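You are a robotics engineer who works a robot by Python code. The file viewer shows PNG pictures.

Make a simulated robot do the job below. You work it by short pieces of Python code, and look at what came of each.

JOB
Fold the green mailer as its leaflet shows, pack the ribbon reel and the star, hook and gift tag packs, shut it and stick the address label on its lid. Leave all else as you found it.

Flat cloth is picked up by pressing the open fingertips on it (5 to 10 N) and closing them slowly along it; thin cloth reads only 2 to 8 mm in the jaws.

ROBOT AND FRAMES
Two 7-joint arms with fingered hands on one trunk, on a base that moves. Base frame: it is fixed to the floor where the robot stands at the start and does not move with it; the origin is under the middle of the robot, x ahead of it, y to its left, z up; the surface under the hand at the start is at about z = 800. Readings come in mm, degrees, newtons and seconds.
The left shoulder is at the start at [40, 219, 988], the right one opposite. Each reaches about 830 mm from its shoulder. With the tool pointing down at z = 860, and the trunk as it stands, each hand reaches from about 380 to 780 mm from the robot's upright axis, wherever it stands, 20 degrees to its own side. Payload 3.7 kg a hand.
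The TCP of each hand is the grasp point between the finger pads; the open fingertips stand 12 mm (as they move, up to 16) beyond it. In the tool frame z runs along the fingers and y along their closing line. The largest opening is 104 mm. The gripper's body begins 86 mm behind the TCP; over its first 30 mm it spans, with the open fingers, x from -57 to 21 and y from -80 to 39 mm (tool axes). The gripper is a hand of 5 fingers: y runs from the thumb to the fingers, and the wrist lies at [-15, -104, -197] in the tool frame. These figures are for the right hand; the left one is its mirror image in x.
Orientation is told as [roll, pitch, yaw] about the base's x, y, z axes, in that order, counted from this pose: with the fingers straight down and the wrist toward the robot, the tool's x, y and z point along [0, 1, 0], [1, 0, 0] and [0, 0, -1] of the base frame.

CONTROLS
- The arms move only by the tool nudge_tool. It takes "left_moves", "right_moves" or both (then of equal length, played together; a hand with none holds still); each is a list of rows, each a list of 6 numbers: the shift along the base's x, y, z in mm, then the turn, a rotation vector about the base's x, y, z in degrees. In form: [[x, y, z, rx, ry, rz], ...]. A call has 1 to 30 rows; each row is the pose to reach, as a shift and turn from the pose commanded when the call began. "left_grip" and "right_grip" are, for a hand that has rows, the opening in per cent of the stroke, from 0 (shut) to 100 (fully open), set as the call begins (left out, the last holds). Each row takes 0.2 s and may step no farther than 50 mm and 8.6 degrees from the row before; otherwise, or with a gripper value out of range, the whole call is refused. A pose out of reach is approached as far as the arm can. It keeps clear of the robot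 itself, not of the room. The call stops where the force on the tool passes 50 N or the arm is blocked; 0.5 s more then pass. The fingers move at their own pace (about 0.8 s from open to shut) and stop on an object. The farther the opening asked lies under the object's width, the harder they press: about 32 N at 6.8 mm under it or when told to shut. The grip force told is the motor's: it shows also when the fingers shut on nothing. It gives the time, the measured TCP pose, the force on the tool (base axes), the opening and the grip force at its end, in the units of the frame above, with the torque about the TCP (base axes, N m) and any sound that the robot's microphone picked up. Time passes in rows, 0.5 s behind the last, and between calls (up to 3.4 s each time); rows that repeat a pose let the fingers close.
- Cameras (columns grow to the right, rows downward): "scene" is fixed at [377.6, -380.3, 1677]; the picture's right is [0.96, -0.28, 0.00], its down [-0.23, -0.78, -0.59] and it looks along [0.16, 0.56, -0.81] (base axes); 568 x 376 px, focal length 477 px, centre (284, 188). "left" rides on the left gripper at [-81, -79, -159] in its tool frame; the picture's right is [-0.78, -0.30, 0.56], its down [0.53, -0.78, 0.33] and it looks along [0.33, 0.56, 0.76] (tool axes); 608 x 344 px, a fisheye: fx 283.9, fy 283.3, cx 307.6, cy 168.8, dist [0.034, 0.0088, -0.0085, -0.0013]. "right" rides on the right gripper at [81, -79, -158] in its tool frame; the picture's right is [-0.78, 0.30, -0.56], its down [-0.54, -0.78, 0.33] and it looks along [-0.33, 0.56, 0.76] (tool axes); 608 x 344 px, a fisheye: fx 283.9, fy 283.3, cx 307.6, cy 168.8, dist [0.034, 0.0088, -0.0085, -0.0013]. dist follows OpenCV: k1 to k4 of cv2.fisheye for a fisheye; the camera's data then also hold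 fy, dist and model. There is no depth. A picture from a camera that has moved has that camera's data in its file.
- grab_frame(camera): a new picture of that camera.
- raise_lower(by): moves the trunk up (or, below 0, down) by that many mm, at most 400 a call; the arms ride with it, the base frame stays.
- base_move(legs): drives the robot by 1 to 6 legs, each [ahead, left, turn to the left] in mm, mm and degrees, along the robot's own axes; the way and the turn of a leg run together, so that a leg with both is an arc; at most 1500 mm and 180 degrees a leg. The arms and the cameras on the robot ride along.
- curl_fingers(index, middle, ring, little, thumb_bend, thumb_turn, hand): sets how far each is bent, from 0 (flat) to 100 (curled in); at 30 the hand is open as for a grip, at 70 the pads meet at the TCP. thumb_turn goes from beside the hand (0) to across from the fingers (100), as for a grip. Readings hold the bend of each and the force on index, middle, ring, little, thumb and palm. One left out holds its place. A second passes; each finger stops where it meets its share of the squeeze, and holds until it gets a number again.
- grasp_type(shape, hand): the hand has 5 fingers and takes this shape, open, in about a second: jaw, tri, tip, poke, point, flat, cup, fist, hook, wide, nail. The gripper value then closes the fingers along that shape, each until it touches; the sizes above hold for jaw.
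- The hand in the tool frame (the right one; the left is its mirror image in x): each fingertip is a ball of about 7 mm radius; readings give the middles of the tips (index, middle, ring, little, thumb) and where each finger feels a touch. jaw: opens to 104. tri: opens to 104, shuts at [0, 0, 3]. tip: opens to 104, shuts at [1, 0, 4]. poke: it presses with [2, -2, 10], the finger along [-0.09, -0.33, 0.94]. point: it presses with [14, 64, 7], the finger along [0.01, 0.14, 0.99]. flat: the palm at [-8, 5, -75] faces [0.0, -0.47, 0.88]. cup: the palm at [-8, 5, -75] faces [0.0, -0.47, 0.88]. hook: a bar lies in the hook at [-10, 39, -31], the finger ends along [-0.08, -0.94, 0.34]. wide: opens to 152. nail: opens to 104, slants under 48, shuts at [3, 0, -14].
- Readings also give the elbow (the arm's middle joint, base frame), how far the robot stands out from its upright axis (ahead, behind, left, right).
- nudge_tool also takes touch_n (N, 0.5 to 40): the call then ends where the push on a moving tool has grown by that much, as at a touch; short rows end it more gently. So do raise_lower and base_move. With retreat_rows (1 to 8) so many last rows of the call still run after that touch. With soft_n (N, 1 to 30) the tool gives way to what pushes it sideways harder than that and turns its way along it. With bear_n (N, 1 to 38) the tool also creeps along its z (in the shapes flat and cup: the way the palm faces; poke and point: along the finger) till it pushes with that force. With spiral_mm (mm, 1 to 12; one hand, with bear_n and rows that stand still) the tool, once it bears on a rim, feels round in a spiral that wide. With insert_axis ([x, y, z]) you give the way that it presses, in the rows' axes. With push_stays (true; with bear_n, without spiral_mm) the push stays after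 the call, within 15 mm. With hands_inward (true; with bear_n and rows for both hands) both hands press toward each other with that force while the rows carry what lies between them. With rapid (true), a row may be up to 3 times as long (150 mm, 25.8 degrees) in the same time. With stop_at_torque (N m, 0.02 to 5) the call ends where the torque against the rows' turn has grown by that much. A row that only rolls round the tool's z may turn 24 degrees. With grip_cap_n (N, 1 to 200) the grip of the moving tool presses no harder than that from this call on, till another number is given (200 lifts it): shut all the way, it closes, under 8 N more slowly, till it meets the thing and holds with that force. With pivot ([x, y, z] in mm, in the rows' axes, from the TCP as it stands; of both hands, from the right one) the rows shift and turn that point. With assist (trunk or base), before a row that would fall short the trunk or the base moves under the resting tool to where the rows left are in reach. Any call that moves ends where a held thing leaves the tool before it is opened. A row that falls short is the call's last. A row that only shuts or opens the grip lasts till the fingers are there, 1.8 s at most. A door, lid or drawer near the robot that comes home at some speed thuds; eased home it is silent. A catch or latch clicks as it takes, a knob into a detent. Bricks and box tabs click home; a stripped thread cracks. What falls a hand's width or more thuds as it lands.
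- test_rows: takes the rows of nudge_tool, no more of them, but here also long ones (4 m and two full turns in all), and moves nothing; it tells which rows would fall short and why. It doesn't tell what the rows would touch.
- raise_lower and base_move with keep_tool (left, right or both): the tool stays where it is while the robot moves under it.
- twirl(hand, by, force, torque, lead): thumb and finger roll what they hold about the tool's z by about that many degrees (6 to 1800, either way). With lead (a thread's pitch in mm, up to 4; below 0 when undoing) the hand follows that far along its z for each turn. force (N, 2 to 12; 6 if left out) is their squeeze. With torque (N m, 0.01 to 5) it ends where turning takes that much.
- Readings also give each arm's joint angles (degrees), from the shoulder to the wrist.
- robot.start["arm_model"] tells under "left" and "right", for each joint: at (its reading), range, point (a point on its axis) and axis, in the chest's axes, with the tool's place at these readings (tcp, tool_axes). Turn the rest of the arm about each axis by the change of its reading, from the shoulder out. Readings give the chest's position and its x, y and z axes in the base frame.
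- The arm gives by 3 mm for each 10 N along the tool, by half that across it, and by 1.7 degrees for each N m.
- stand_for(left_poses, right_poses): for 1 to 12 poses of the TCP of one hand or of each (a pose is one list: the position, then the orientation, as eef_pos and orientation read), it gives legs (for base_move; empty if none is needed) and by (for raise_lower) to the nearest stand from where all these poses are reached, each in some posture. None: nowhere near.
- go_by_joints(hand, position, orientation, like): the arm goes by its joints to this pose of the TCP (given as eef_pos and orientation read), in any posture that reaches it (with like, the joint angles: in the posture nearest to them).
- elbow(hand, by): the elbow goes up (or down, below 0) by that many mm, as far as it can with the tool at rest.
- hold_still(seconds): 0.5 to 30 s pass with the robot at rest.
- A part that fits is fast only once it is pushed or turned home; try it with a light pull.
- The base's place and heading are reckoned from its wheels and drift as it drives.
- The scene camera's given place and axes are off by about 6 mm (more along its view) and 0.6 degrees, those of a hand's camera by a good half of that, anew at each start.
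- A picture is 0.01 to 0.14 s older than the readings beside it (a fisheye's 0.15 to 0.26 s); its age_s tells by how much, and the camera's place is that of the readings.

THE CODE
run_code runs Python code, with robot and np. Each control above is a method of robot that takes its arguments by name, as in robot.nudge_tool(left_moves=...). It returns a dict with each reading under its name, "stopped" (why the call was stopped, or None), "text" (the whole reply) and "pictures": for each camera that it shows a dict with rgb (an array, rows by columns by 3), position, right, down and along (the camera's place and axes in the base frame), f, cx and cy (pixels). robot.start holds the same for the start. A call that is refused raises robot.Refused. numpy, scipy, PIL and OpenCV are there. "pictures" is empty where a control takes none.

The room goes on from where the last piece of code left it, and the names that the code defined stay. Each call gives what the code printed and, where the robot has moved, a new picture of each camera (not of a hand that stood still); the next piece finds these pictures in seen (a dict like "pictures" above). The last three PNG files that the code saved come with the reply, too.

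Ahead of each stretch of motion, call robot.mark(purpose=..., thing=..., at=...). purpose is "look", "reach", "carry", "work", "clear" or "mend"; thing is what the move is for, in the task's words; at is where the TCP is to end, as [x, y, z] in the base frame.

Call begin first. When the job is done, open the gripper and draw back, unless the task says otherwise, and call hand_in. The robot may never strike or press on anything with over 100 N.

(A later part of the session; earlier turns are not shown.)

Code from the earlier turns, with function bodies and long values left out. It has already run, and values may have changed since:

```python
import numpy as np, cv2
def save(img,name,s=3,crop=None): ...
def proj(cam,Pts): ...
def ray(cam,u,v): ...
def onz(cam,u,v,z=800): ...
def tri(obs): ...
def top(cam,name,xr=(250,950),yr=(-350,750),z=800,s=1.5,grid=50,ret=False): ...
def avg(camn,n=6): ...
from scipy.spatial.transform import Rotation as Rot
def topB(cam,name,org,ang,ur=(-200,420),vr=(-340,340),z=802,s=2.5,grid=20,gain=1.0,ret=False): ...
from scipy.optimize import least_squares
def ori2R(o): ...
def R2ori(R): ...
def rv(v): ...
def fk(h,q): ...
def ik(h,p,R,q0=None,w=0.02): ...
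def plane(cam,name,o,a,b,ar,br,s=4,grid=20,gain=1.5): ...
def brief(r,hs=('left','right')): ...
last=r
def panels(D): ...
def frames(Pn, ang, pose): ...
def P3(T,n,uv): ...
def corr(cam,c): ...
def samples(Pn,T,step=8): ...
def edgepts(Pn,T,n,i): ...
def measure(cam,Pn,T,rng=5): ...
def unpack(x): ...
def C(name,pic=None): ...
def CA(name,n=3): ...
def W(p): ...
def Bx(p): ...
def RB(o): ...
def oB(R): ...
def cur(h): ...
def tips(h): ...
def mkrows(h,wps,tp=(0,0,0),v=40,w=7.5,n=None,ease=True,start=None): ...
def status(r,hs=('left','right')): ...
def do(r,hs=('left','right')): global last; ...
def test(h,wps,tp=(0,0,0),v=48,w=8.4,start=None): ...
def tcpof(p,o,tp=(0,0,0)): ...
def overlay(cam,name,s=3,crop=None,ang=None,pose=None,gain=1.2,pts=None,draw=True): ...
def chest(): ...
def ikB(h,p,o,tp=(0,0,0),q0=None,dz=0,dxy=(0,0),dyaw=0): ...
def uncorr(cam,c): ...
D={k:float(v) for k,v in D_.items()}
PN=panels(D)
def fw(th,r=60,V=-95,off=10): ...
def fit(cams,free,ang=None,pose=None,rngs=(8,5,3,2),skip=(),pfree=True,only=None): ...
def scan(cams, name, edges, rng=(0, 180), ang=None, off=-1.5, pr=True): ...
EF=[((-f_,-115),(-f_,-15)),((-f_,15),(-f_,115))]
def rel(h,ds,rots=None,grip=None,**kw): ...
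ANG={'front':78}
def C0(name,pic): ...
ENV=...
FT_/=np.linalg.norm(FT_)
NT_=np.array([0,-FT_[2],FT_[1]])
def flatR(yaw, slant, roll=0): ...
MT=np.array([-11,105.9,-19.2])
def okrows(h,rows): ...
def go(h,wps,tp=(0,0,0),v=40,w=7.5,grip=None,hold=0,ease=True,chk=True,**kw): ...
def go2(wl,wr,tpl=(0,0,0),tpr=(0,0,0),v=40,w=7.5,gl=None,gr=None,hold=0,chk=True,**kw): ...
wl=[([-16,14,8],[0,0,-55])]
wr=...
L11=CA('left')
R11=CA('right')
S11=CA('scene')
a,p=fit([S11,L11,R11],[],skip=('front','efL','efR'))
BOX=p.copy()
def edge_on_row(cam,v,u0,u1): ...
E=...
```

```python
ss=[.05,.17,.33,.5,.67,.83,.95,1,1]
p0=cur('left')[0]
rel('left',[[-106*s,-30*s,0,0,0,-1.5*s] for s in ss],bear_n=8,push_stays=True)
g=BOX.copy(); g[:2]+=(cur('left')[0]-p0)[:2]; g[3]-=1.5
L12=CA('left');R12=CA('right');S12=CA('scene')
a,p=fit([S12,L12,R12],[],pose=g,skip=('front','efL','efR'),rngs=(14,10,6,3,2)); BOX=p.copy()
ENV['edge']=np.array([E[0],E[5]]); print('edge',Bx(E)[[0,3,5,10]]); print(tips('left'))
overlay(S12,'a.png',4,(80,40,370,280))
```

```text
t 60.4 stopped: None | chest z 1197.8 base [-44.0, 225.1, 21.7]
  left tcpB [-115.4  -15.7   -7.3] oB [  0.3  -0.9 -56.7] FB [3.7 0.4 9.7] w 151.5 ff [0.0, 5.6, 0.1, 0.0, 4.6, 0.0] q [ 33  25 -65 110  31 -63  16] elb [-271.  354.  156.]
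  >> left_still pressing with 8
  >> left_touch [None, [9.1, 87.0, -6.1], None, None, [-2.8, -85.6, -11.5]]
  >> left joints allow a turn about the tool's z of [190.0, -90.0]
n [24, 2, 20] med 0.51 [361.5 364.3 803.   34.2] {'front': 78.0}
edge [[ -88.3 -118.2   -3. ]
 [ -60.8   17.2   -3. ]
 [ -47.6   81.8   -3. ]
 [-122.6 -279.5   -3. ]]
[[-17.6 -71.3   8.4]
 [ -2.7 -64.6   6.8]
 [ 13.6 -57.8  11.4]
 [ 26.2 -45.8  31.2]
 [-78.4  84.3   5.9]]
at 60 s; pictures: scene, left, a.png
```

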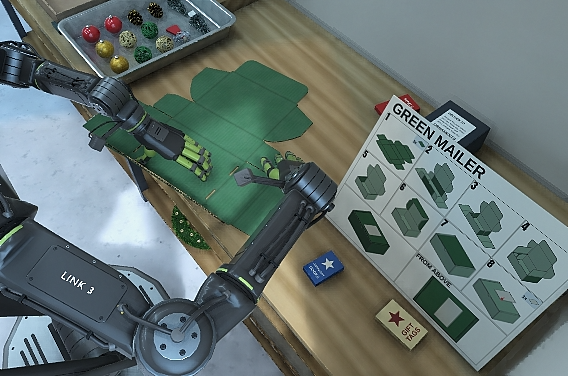

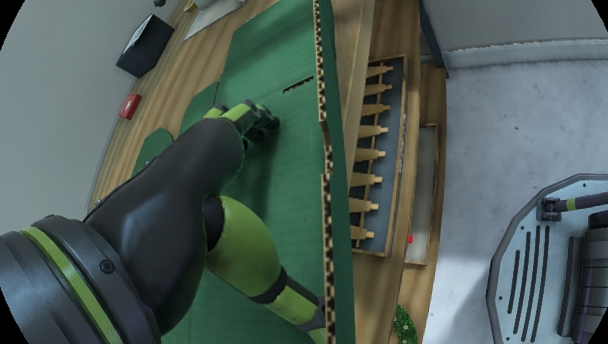

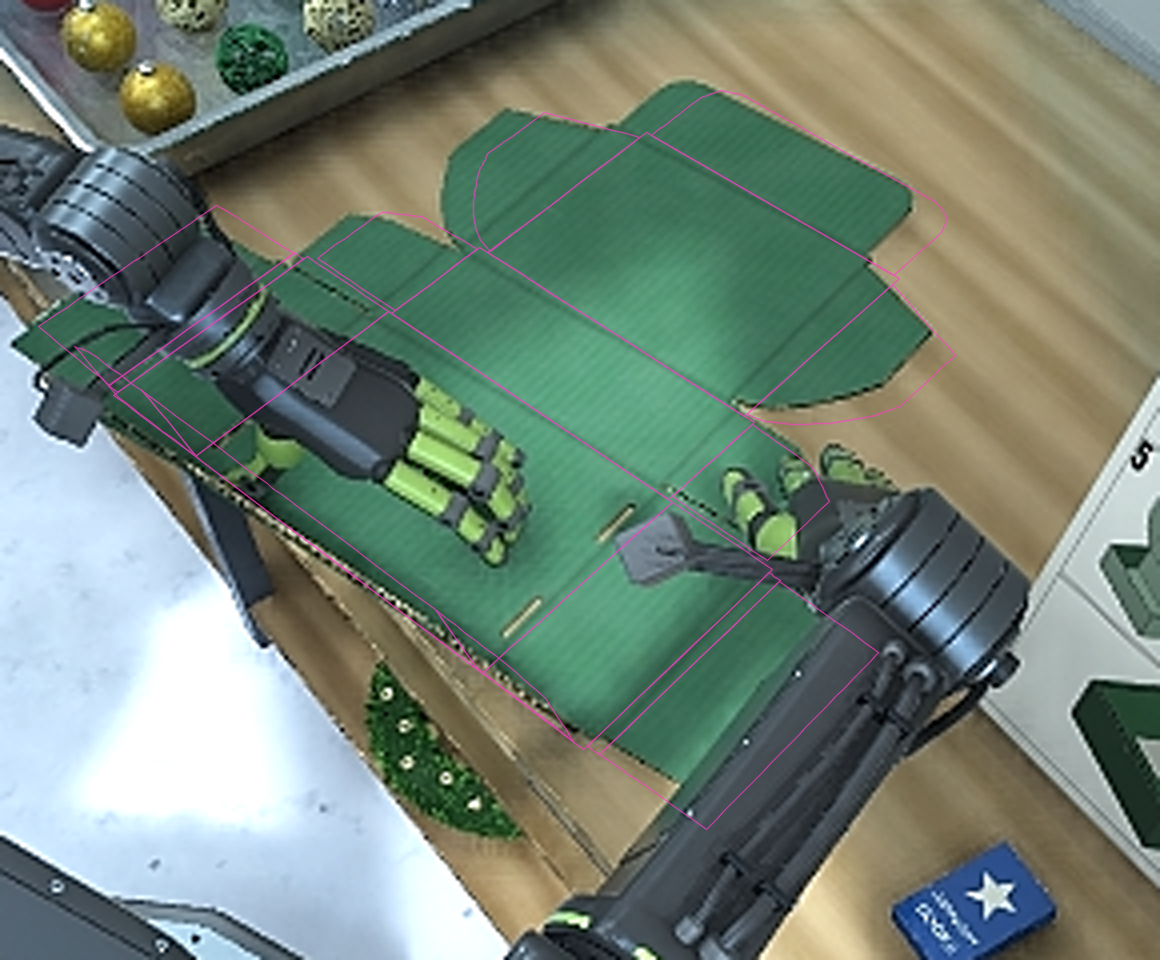

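```python
def pnp(obs,free=(),ang=None,pose=None,full=False):
    # obs: (cam,panel,(u,v[,w]),(px,py))
    ang=dict(ANG if ang is None else ang); pose=(BOX if pose is None else pose).copy()
    z0=np.r_[pose[0],pose[1],pose[3],[ang.get(k,0) for k in free]]
    def un(z):
        a=dict(ang); a.update(zip(free,z[3:])); return a,np.r_[z[0],z[1],pose[2],z[2]]
    def res(z):
        a,p=un(z); T=frames(PN,a,p); return np.concatenate([proj(c,P3(T,n,q))[0]-np.array(px) for c,n,q,px in obs]+[(z-z0)*np.r_[[.02 if full else 5]*3,[.005]*len(free)]])
    s=least_squares(res,z0); a,p=un(s.x); print('res',s.fun[:2*len(obs)].round(1),p,{k:round(float(v),1) for k,v in a.items()}); return a,p
cp=lambda x,y,s,x0,y0:((x+.5)/s-.5+x0,(y+.5)/s-.5+y0)
l_=D['a']+D['hb']+D['ll']
a,p=pnp([(S12,'wR',(l_-30,-D['wl']),cp(932,333,4,80,40)),(S12,'wL',(l_-30,D['wl']),cp(507,109,4,80,40)),(S12,'base',(-41,-114),cp(522,618,4,80,40))],full=True)
a,p=fit([S12,L12,R12],[],pose=p,skip=('front','efL','efR'),rngs=(6,4,3,2)); BOX=p.copy()
print('edge',Bx(E)[[0,3,5,10]]); print(tips('left'))
overlay(S12,'a.png',4,(70,40,370,280))
```

```text
res [ 0.3 -0.2 -0.   0.3 -0.2 -0.1] [355.7 366.3 803.   37.6] {'front': 78.0}
n [120, 31, 104] med 0.17 [356.  368.  803.   37.6] {'front': 78.0}
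edge [[ -93.2 -118.8   -3. ]
 [ -57.5   14.7   -3. ]
 [ -40.4   78.4   -3. ]
 [-137.3 -277.7   -3. ]]
[[-19.8 -76.3   8.4]
 [ -4.5 -70.5   6.8]
 [ 12.2 -64.7  11.4]
 [ 25.5 -53.5  31.2]
 [-71.1  82.7   5.9]]
at 60 s; pictures: a.png
```

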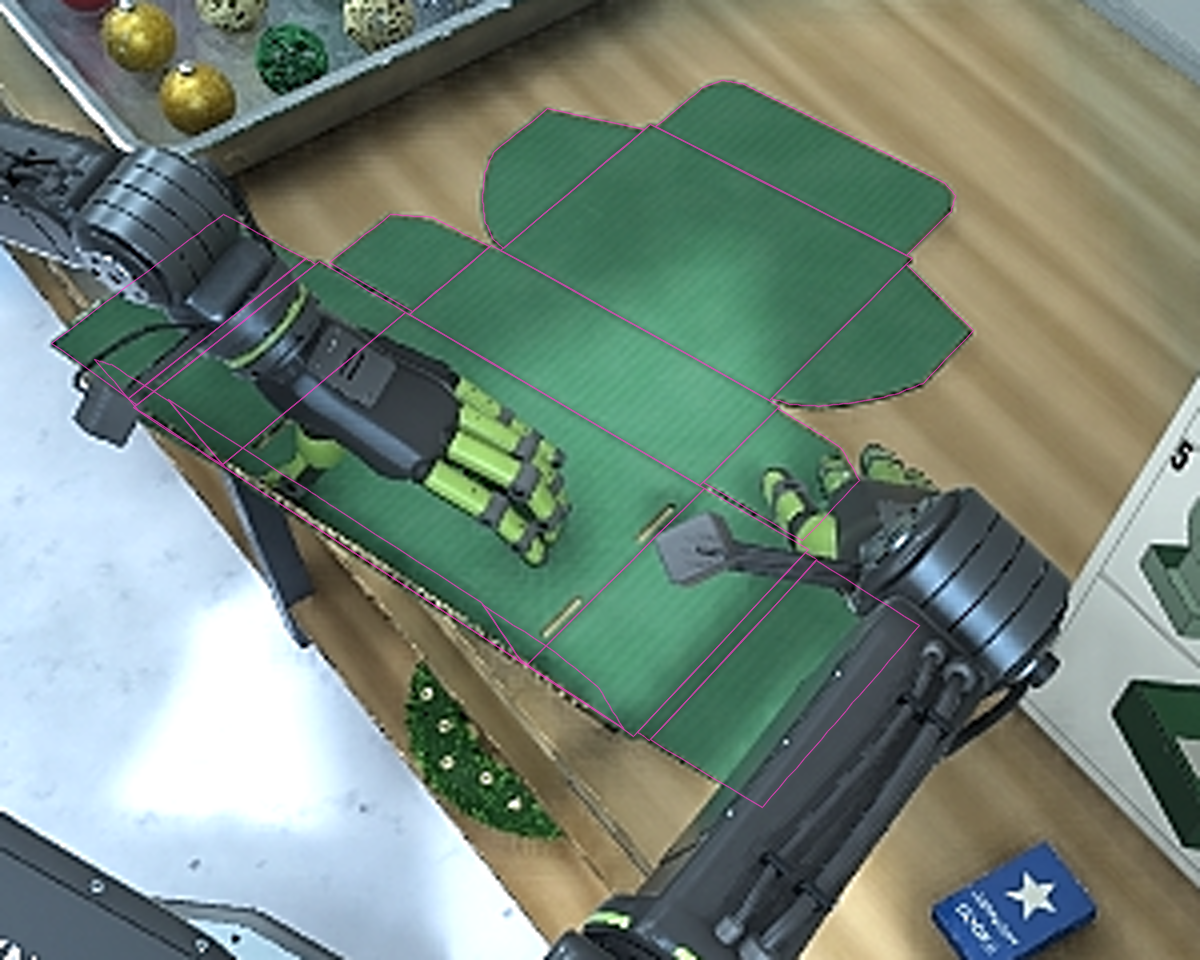

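```python
print(tips('right'))
robot.mark(purpose='mend',thing='green mailer (turn it square to the table edge)',at=tcpof([-6,-265,4],flatR(25,58,0),MT))
go('right',[([92,-228,60],flatR(35,52,5)),([94,-232,14],flatR(32,58,0))],MT,v=30,w=6); print(tips('right'))
rel('right',[[0,0,-5],[0,0,-10],[0,0,-15]],touch_n=2); print(tips('right'))
```

```text
[[  57.1 -228.6  116.2]
 [  79.2 -240.7  109. ]
 [  81.1 -263.3  105.7]
 [  79.6 -295.3  117.2]
 [  13.2 -229.5  147.8]]
t 62.1 stopped: None | chest z 1197.8 base [-44.0, 225.1, 21.7]
  right tcpB [  -1.9 -278.8   36.4] oB [-0.2 22.9 31.9] FB [0.6 0.1 0. ] w 0.0 ff [0.0, 0.0, 0.0, 0.0, 0.0, 0.0] q [ 58  49 -66  84  73 -73 -17] elb [-298. -359.  284.]
  >> left_still pressing with 8
  >> left_touch [None, [9.0, 86.9, -6.6], None, None, [-2.8, -85.1, -11.8]]
  >> right joints allow a turn about the tool's z of [180.0, -70.0]
[[  72.4 -219.7   19.1]
 [  93.4 -233.4   12.6]
 [  96.2 -255.6   17.8]
 [  99.2 -280.6   40.6]
 [  35.9 -207.1   57.1]]
t 63.4 stopped: stopped in row 3 (right hand): the force on the tool changed by as much as was asked; the commanded pose now lies on the row's line, as far along as the tool got | chest z 1197.8 base [-44.1, 225.2, 21.7]
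  right tcpB [  -1.9 -278.4   25.9] oB [-0.3 22.7 31.8] FB [-0.1 -0.5  2. ] w 0.0 ff [0.0, 1.2, 0.1, 0.0, 0.0, 0.1] q [ 57  48 -66  83  73 -72 -18] elb [-298. -361.  279.]
  >> left_still pressing with 8
  >> left_touch [None, [8.9, 86.8, -6.3], None, None, [-2.2, -85.6, -11.1]]
  >> right_touch [None, [-10.8, 109.0, -13.1], None, None, None]
  >> right joints allow a turn about the tool's z of [180.0, -70.0]
  >> stopped in row 3 (right hand) the force on the tool changed by as much as was asked; the commanded pose now lies on the row's line, as far along as the tool got
[[  71.5 -220.4    9.1]
 [  94.  -231.3    2.7]
 [  95.6 -255.7    7.6]
 [  99.1 -280.3   30.5]
 [  35.8 -206.7   46.8]]
at 63 s; pictures: scene, right
```

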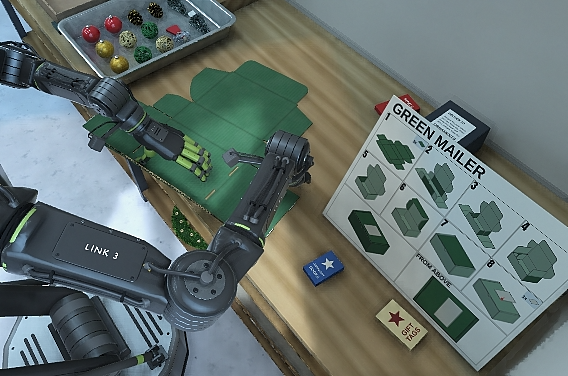

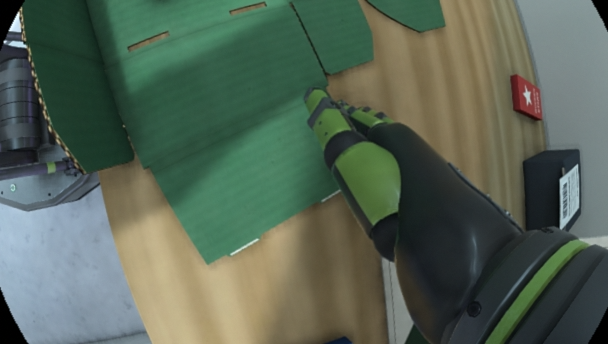

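```python
t0=tips('right')[1]; cen=np.array([-20,83,0.]); s0=np.array([80,-232,0.])
pts=[s0]+[cen+rv([0,0,-a_])@(s0-cen) for a_ in (2.5,5.5,8.5,11.5,14,15,15)]
rel('right',[[q[0]-t0[0],q[1]-t0[1],0] for q in pts]); print(tips('right')[1])
g=BOX.copy(); g[:2]=W(cen+rv([0,0,-15])@(-cen))[:2]; g[3]-=15
L13=CA('left');R13=CA('right');S13=CA('scene')
a,p=fit([S13,L13,R13],[],pose=g,skip=('front','efL','efR'),rngs=(14,10,6,3,2)); BOX=p.copy()
print('edge',Bx(E)[[0,3,5,10]]); print(tips('left'),tips('right')[1])
overlay(S13,'a.png',4,(70,40,370,280))
```

```text
t 65.5 stopped: None | chest z 1198.7 base [-44.0, 225.1, 21.7]
  right tcpB [-100.1 -293.7   26.3] oB [-0.4 22.2 31.8] FB [ 0.7 -0.8  2.7] w 0.0 ff [0.0, 3.1, 0.1, 0.1, 0.0, 0.0] q [ 48  66 -64 103  74 -66 -14] elb [-389. -390.  303.]
  >> left_still pressing with 8
  >> left_touch [None, [8.9, 87.0, -5.8], None, None, [-2.0, -85.5, -11.5]]
  >> right_touch [None, [-12.2, 109.4, -15.5], None, None, None]
  >> right joints allow a turn about the tool's z of [170.0, -160.0]
[  -4.1 -246.5    4. ]
n [128, 32, 34] med 0.22 [354.7 367.2 803.   37.6] {'front': 78.0}
edge [[ -91.7 -119.1   -3. ]
 [ -56.1   14.4   -3. ]
 [ -39.    78.1   -3. ]
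 [-135.6 -278.    -3. ]]
[[-18.6 -77.8   9. ]
 [ -2.6 -72.1   8.2]
 [ 13.4 -66.3  11.9]
 [ 26.7 -54.9  31.6]
 [-70.   81.5   8.1]] [  -2.5 -246.7    4. ]
at 66 s; pictures: scene, right, a.png
```

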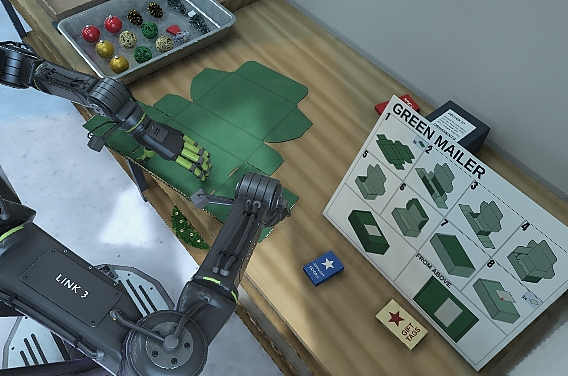

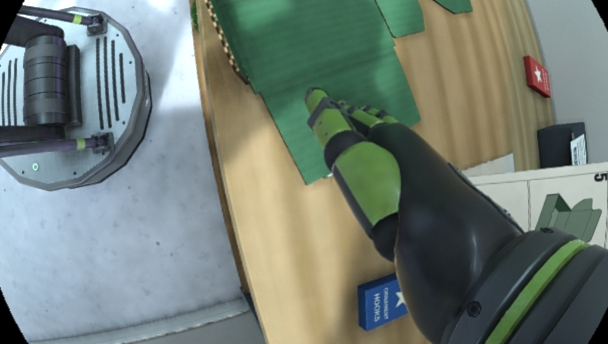

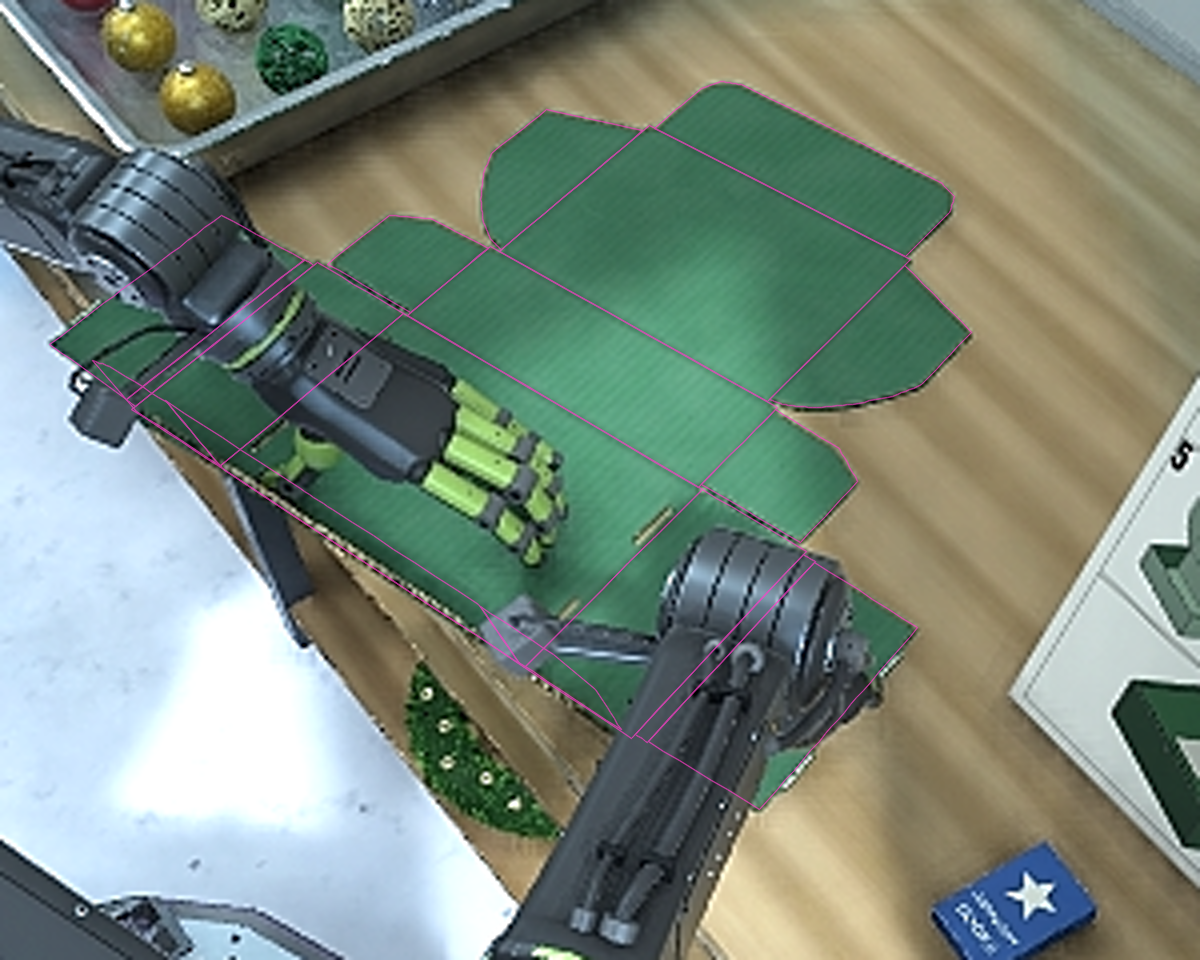

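```python
robot.mark(purpose='mend',thing='green mailer (turn it square to the table edge)',at=tcpof([-118,-150,13],flatR(-25,72,0),MT))
do(robot.nudge_tool(left_moves=[[0,0,0,0,0,0]]*2,bear_n=4.5,push_stays=True),('left',))
cen=np.array([-20,83,0.]); s0=np.array([-70,-140,13.])
wr=[([-8,-232,24],flatR(15,63,0)),([-38,-160,20],flatR(-12,72,0)),([-58,-142,13],flatR(-15,72,0))]
for w_ in wr: print(ikB('right',*w_,MT))
arc=[(cen+rv([0,0,-a_])@(s0-cen),flatR(-15-a_*0.7,72,0)) for a_ in (0,5,10,15.5)]
print(ikB('right',*arc[-1],MT), arc[-1][0])
test('right',wr+arc,MT)
```

```text
t 66.4 stopped: None | chest z 1198.7 base [-44.0, 225.1, 21.7]
  left tcpB [-42.9   4.1  -8.1] oB [  0.1  -1.  -70.4] FB [ 2.  -1.3  5. ] w 151.6 ff [0.0, 4.1, 0.0, 0.0, 2.2, 0.0] q [ 33  25 -65 110  31 -63  15] elb [-106.  397.  157.]
  >> left_mean force [1.9, 0.55, 5.45]
  >> left_still pressing with 4.5
  >> left_touch [None, [8.7, 86.6, -6.4], None, None, [-3.9, -84.5, -11.5]]
  >> right_mean force [0.43, 0.8, 4.02]
  >> right_touch [None, [-9.7, 108.1, -13.6], None, None, None]
  >> left joints allow a turn about the tool's z of [190.0, -90.0]
q [ 51  62 -64 111  68 -79  15] err 0.0 elbow [-368. -391.  298.] wrist [-105. -262.  280.]
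q [ 53  47 -66 118  66 -97  60] err 0.0 elbow [-305. -357.  263.] wrist [ -97. -151.  289.]
q [ 49  46 -66 122  63 -98  68] err 0.0 elbow [-308. -351.  250.] wrist [-117. -130.  282.]
q [  40   46  -64  136   58 -104   89] err 0.0 elbow [-330. -343.  223.] wrist [-183.  -96.  282.] [-127.8 -118.5   13. ]
every row is in reach
right fingertips at the last pose, as now bent (base frame): [[309.0, 214.0, 821.0], [325.0, 196.0, 813.0], [321.0, 173.0, 821.0], [322.0, 150.0, 845.0], [293.0, 241.0, 866.0]]
at 66 s; pictures: scene
```

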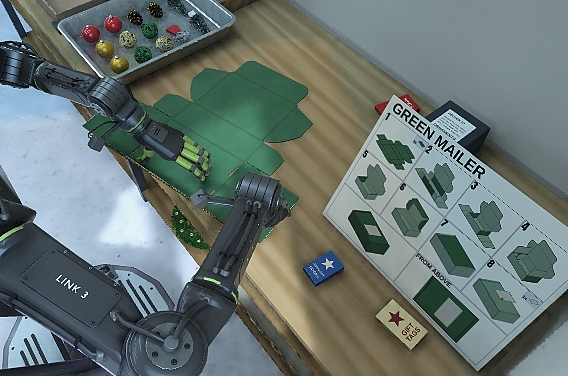

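```python
s0=np.array([-70,-138,13.])
wr=[([-8,-232,24],flatR(15,63,0)),([-38,-160,20],flatR(-5,74,0))]+[(cen+rv([0,0,-a_])@(s0-cen),flatR(-7-a_,74,0)) for a_ in (0,5,10,15.5)]
go('right',wr,MT,v=14,w=5,hold=1)
g=BOX.copy(); g[:2]=W(cen+rv([0,0,-15])@(-cen))[:2]; g[3]-=15
L13=CA('left');R13=CA('right');S13=CA('scene')
a,p=fit([S13,L13,R13],[],pose=g,skip=('front','efL','efR'),rngs=(14,10,6,3,2)); BOX=p.copy()
print('edge',Bx(E)[[0,3,5,10]]); print(tips('left'),tips('right')[1])
overlay(S13,'a.png',4,(70,40,370,280))
```

```text
t 70.7 stopped: None | chest z 1198.2 base [-44.0, 225.1, 21.7]
  right tcpB [-208.   -72.    64.6] oB [  0.4  39.3 -22.3] FB [ 2.6 -2.2  0.3] w 0.0 ff [0.0, 3.1, 0.0, 0.0, 0.1, 0.0] q [  45   48  -68  135   63 -100   86] elb [-322. -353.  242.]
  >> left_still pressing with 4.5
  >> left_touch [None, [9.4, 86.1, -5.9], None, None, [-0.3, -84.2, -8.0]]
  >> right_touch [None, [-11.1, 108.7, -18.2], None, None, None]
  >> right joints allow a turn about the tool's z of [120.0, -240.0]
n [161, 52, 38] med 0.33 [341.7 360.9 803.   30.2] {'front': 78.0}
edge [[ -61.2 -131.    -3. ]
 [ -43.     6.    -3. ]
 [ -34.3   71.4   -3. ]
 [ -84.4 -294.2   -3. ]]
[[  0.9 -79.7   8.1]
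 [ 15.5 -71.3   7. ]
 [ 31.2 -64.2  10.9]
 [ 43.1 -51.4  30.6]
 [-69.4  72.    6.2]] [ -89.1 -135.1   13.6]
at 71 s; pictures: scene, right, a.png
```

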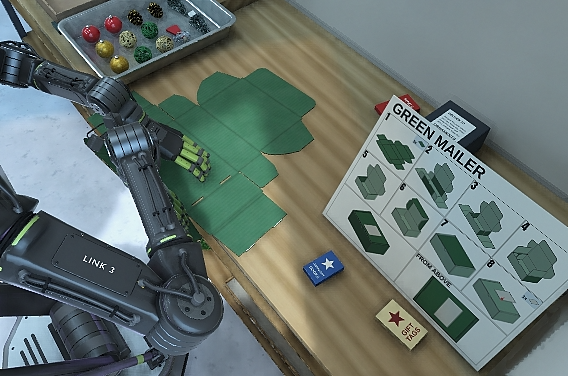

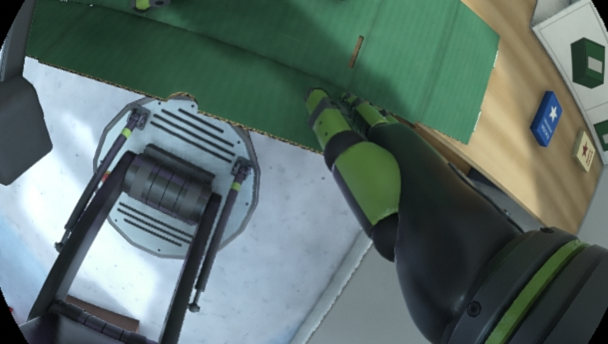

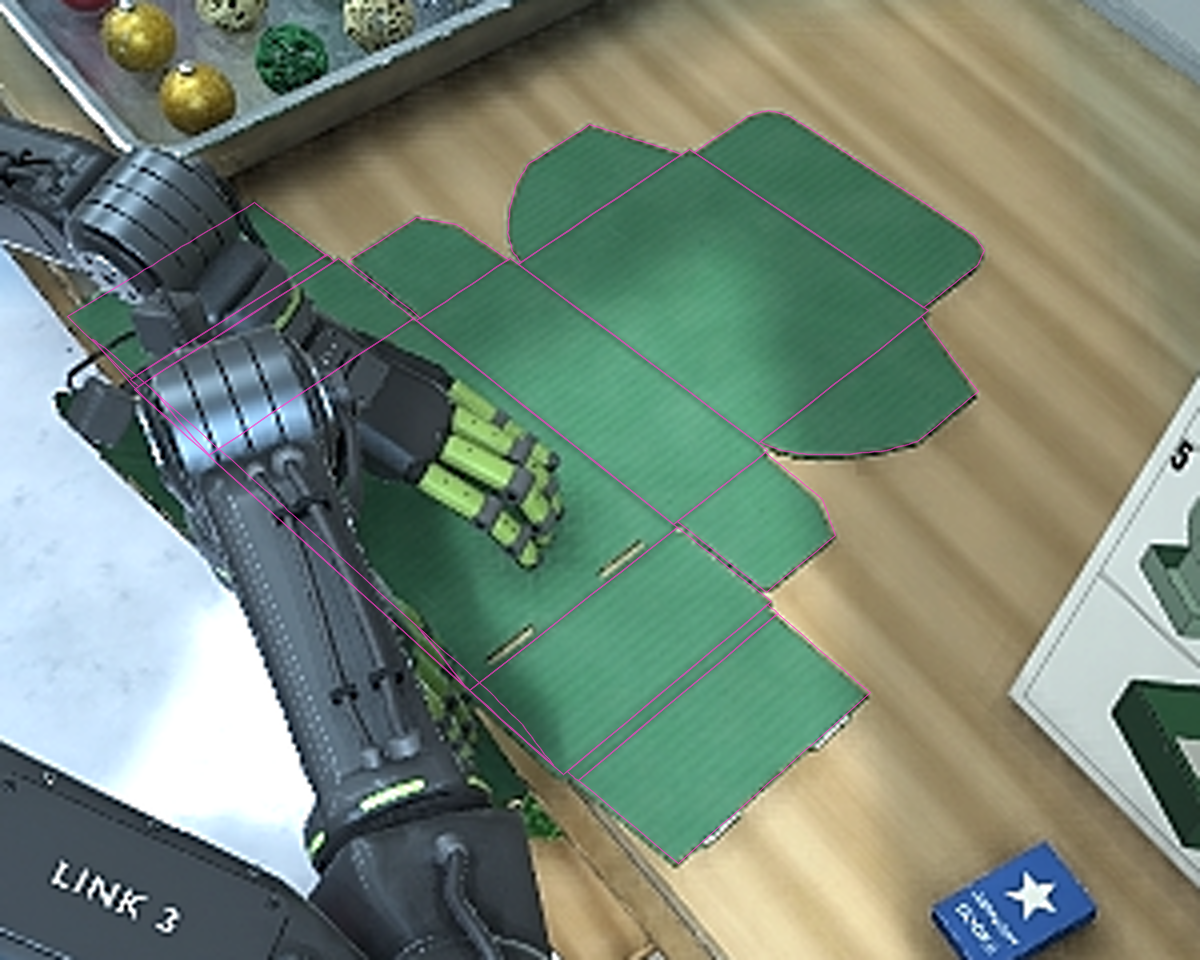

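```python
scan([L13,R13],'front',EF,(20,110))
rel('left',[[0,0,3],[0,0,5],[0,0,5]])
L14=CA('left');R14=CA('right');S14=CA('scene')
g=BOX.copy(); g[:2]=W([-10,0,0])[:2]; g[3]-=3
a,p=fit([S14,L14,R14],[],pose=g,skip=('front','efL','efR'),rngs=(14,10,6,3,2)); BOX=p.copy()
o_=scan([L14,R14],'front',EF,(20,110))
print('edge',Bx(E)[[0,3,5,10]]); print(tips('left'),tips('right')[1],last['right_ft_force'])
overlay(S14,'a.png',4,(70,40,370,280)); overlay(R14,'b.png',2,ang={'front':o_[0][0]})
```

```text
front [(44.0, 0.045), (43.0, 0.023)]
t 72.0 stopped: None | chest z 1199.4 base [-44.1, 225.1, 21.7]
  left tcpB [-29.8  -1.6  -4.8] oB [ -0.1  -0.  -62.9] FB [-0.5 -0.4 -0.1] w 151.0 ff [0.1, 0.0, 0.0, 0.1, 0.1, 0.0] q [ 34  25 -65 110  32 -64  16] elb [-143.  379.  154.]
  >> right_touch [None, [-9.8, 103.3, -11.0], None, None, None]
  >> left joints allow a turn about the tool's z of [200.0, -90.0]
n [160, 56, 37] med 0.28 [338.2 359.2 803.   27.8] {'front': 78.0}
front [(42.0, 0.021), (40.5, 0.019)]
edge [[ -51.7 -133.5   -3. ]
 [ -39.3    4.1   -3. ]
 [ -33.4   69.8   -3. ]
 [ -68.  -297.6   -3. ]]
[[ 10.3 -78.3   9.7]
 [ 25.  -69.2   7.5]
 [ 39.8 -61.4  12.4]
 [ 51.3 -48.3  32.2]
 [-66.2  68.7   9.9]] [ -90.  -134.5   13. ] [0.4, 0.0, 3.1]
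at 72 s; pictures: scene, a.png, b.png
```

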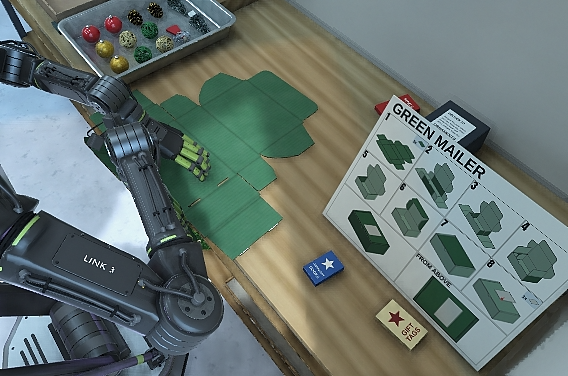

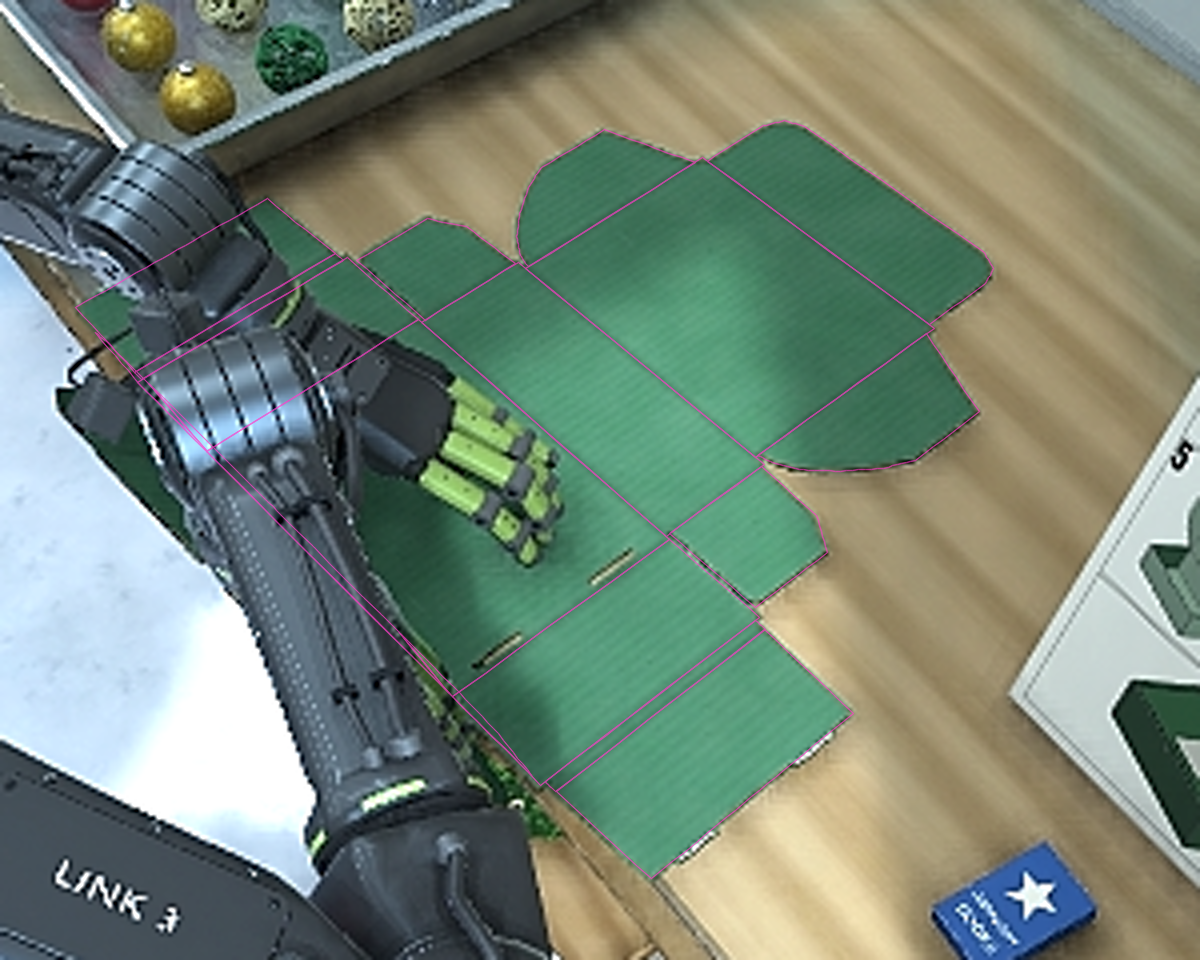

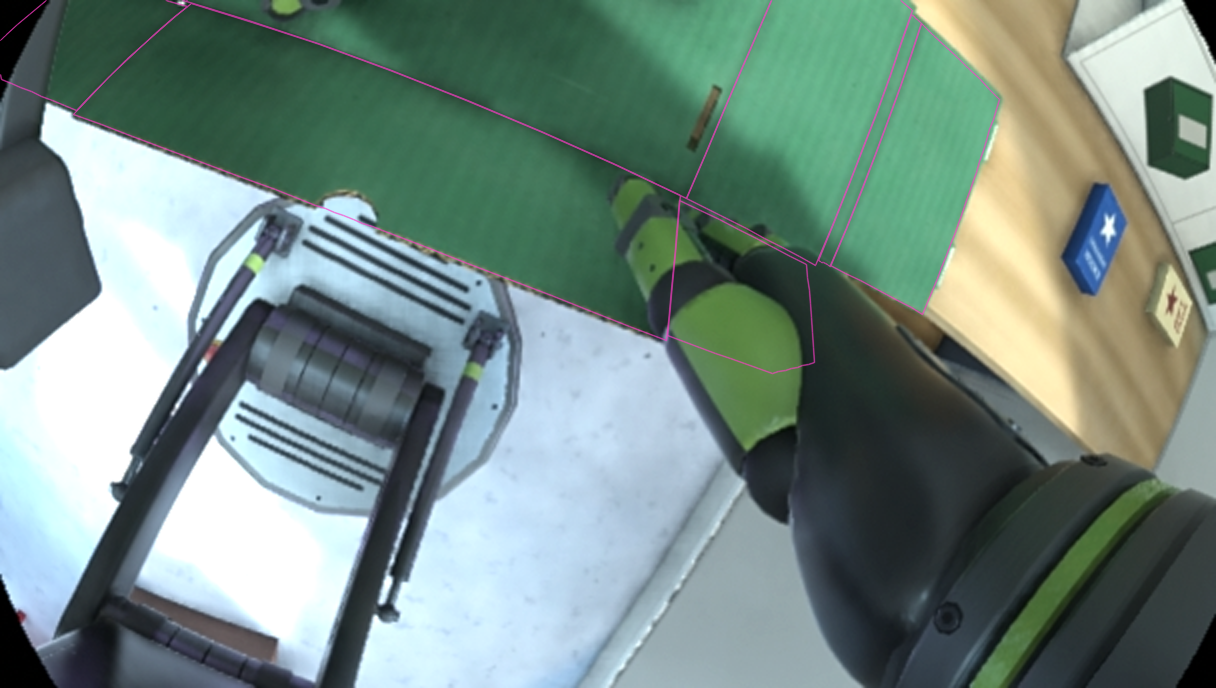

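```python
robot.mark(purpose='reach',thing='right wing of the lid (to raise the back wall)',at=tcpof([165,-205,55],flatR(52,32,15),MT))
wr=[([-72,-142,32],flatR(-12,76,0)),([-40,-175,75],flatR(8,68,0)),([60,-215,85],flatR(40,46,10)),([165,-205,55],flatR(52,32,15))]
go('right',wr,MT,v=35,w=7)
L15=CA('left');R15=CA('right');S15=CA('scene')
a,p=fit([S15,L15,R15],[],skip=('front','efL','efR'),rngs=(8,6,3,2)); BOX=p.copy()
o_=scan([L15,R15,S15],'front',EF,(20,110))
print('edge',Bx(E)[[0,3,5,10]]); print(tips('left'),tips('right'))
overlay(R15,'b.png',2,ang={'front':o_[0][0]})
```

```text
t 75.2 stopped: None | chest z 1200.2 base [-44.1, 225.1, 21.7]
  right tcpB [  76.5 -267.2   35. ] oB [12.8 -1.2 43.7] FB [-0.4  0.5  0. ] w 0.0 ff [0.1, 0.0, 0.1, 0.1, 0.1, 0.0] q [ 46  53 -54  76 100 -59 -40] elb [-251. -422.  266.]
  >> right joints allow a turn about the tool's z of [200.0, -60.0]
n [150, 56, 97] med 0.11 [337.3 358.9 803.   27.7] {'front': 78.0}
front [(61.5, 0.023), (74.5, 0.018), (58.0, 0.055)]
edge [[ -50.6 -133.8   -3. ]
 [ -38.4    3.9   -3. ]
 [ -32.5   69.5   -3. ]
 [ -66.7 -297.9   -3. ]]
[[ 10.9 -78.8   9.7]
 [ 25.7 -69.8   7.6]
 [ 40.4 -62.   12.5]
 [ 51.8 -48.9  32.3]
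 [-65.7  68.1  10. ]] [[ 141.5 -198.6   61.1]
 [ 162.2 -205.1   50.5]
 [ 174.2 -226.8   53.4]
 [ 175.4 -259.3   60.2]
 [  97.2 -207.8   90.5]]
at 75 s; pictures: scene, right, b.png
```

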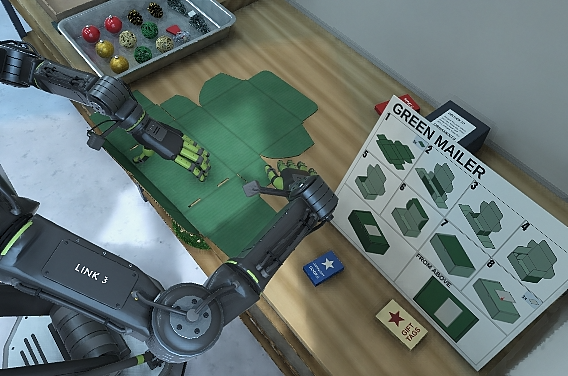

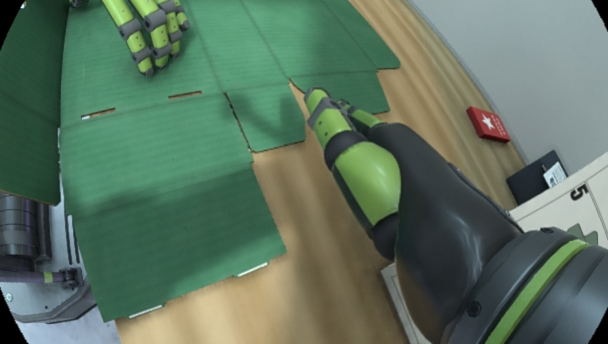

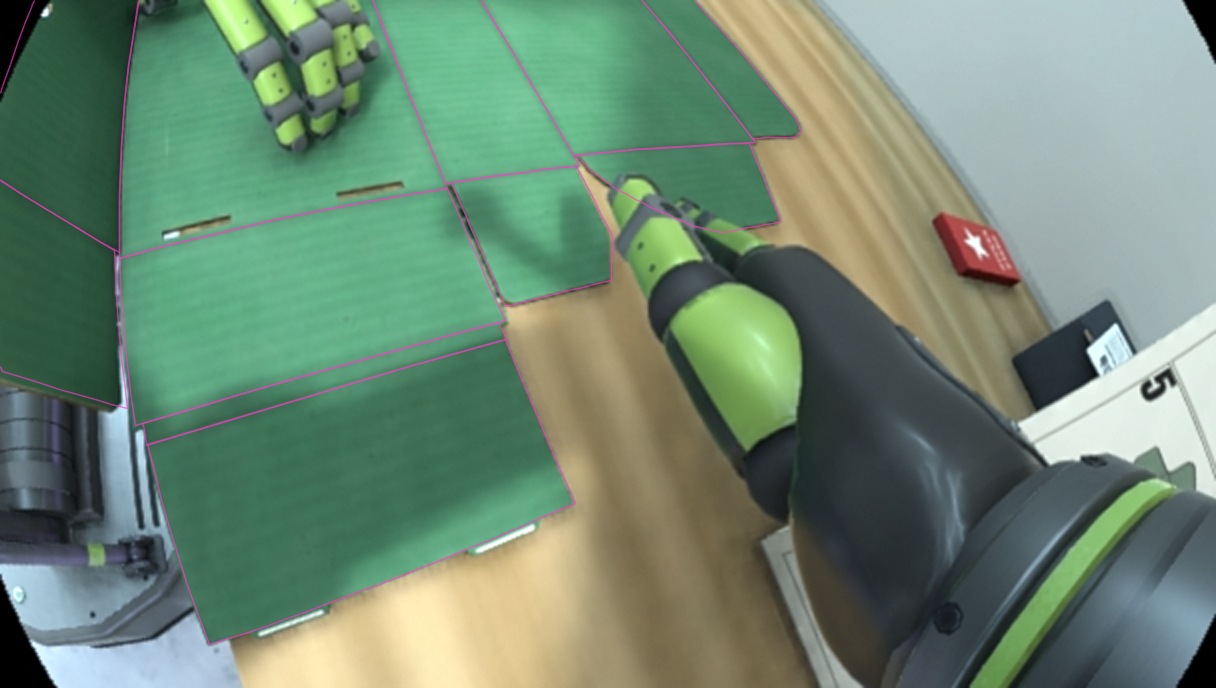

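```python
ANG={'front':59}
LTH=np.array(last['left_fingertips'][4]); Rl0=rv([0,0,-BOX[3]])@cur('left')[1]; ax=np.array([0.091,0.996,0])
th0=tips('left')[4]
robot.mark(purpose='work',thing='green mailer (tip it over the table edge)',at=tcpof([-66.5,68,-1],rv(-14*ax)@Rl0,LTH))
go('left',[([-66,68,6],rv(-5*ax)@Rl0),([-66.5,68,-1],rv(-14*ax)@Rl0)],LTH,v=4,w=2.5,hold=2); print(tips('left'))
R16=CA('right');S16=CA('scene')
def tiltpose(phi):
    e=np.array([-38.8,0,-3.]); R=rv(-phi*ax); o=e+R@(-e); Rw=rv([0,0,BOX[3]])@R
    yaw,pit,rol=Rot.from_matrix(Rw).as_euler('ZYX',degrees=True); return np.r_[W(o),yaw,pit,rol]
overlay(R16,'a.png',3,pose=tiltpose(10),ang={'front':59,'back':-4,'lid':-2}); overlay(S16,'b.png',4,(70,40,370,280),pose=tiltpose(10),ang={'front':59,'back':-4,'lid':-2})
```

```text
t 77.5 stopped: None | chest z 1200.2 base [-44.0, 225.1, 21.7]
  left tcpB [-24.3  -4.3  -2. ] oB [ 11.3  -7.4 -61.2] FB [ 0.6 -1.   3.6] w 151.8 ff [0.0, 0.0, 0.1, 0.1, 3.3, 0.0] q [ 28  26 -67 116  12 -61  18] elb [-181.  379.  143.]
  >> left_mean force [0.8, -0.65, 3.39]
  >> left_touch [None, None, None, None, [-0.8, -84.3, -9.1]]
  >> right_mean force [-0.27, -0.04, -0.07]
  >> left joints allow a turn about the tool's z of [230.0, -80.0]
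[[  7.3 -79.3  21.7]
 [ 22.2 -70.3  22.9]
 [ 35.4 -62.4  31. ]
 [ 42.  -48.9  52.7]
 [-67.9  69.5   1.7]]
at 78 s; pictures: scene, left, a.png, b.png
```

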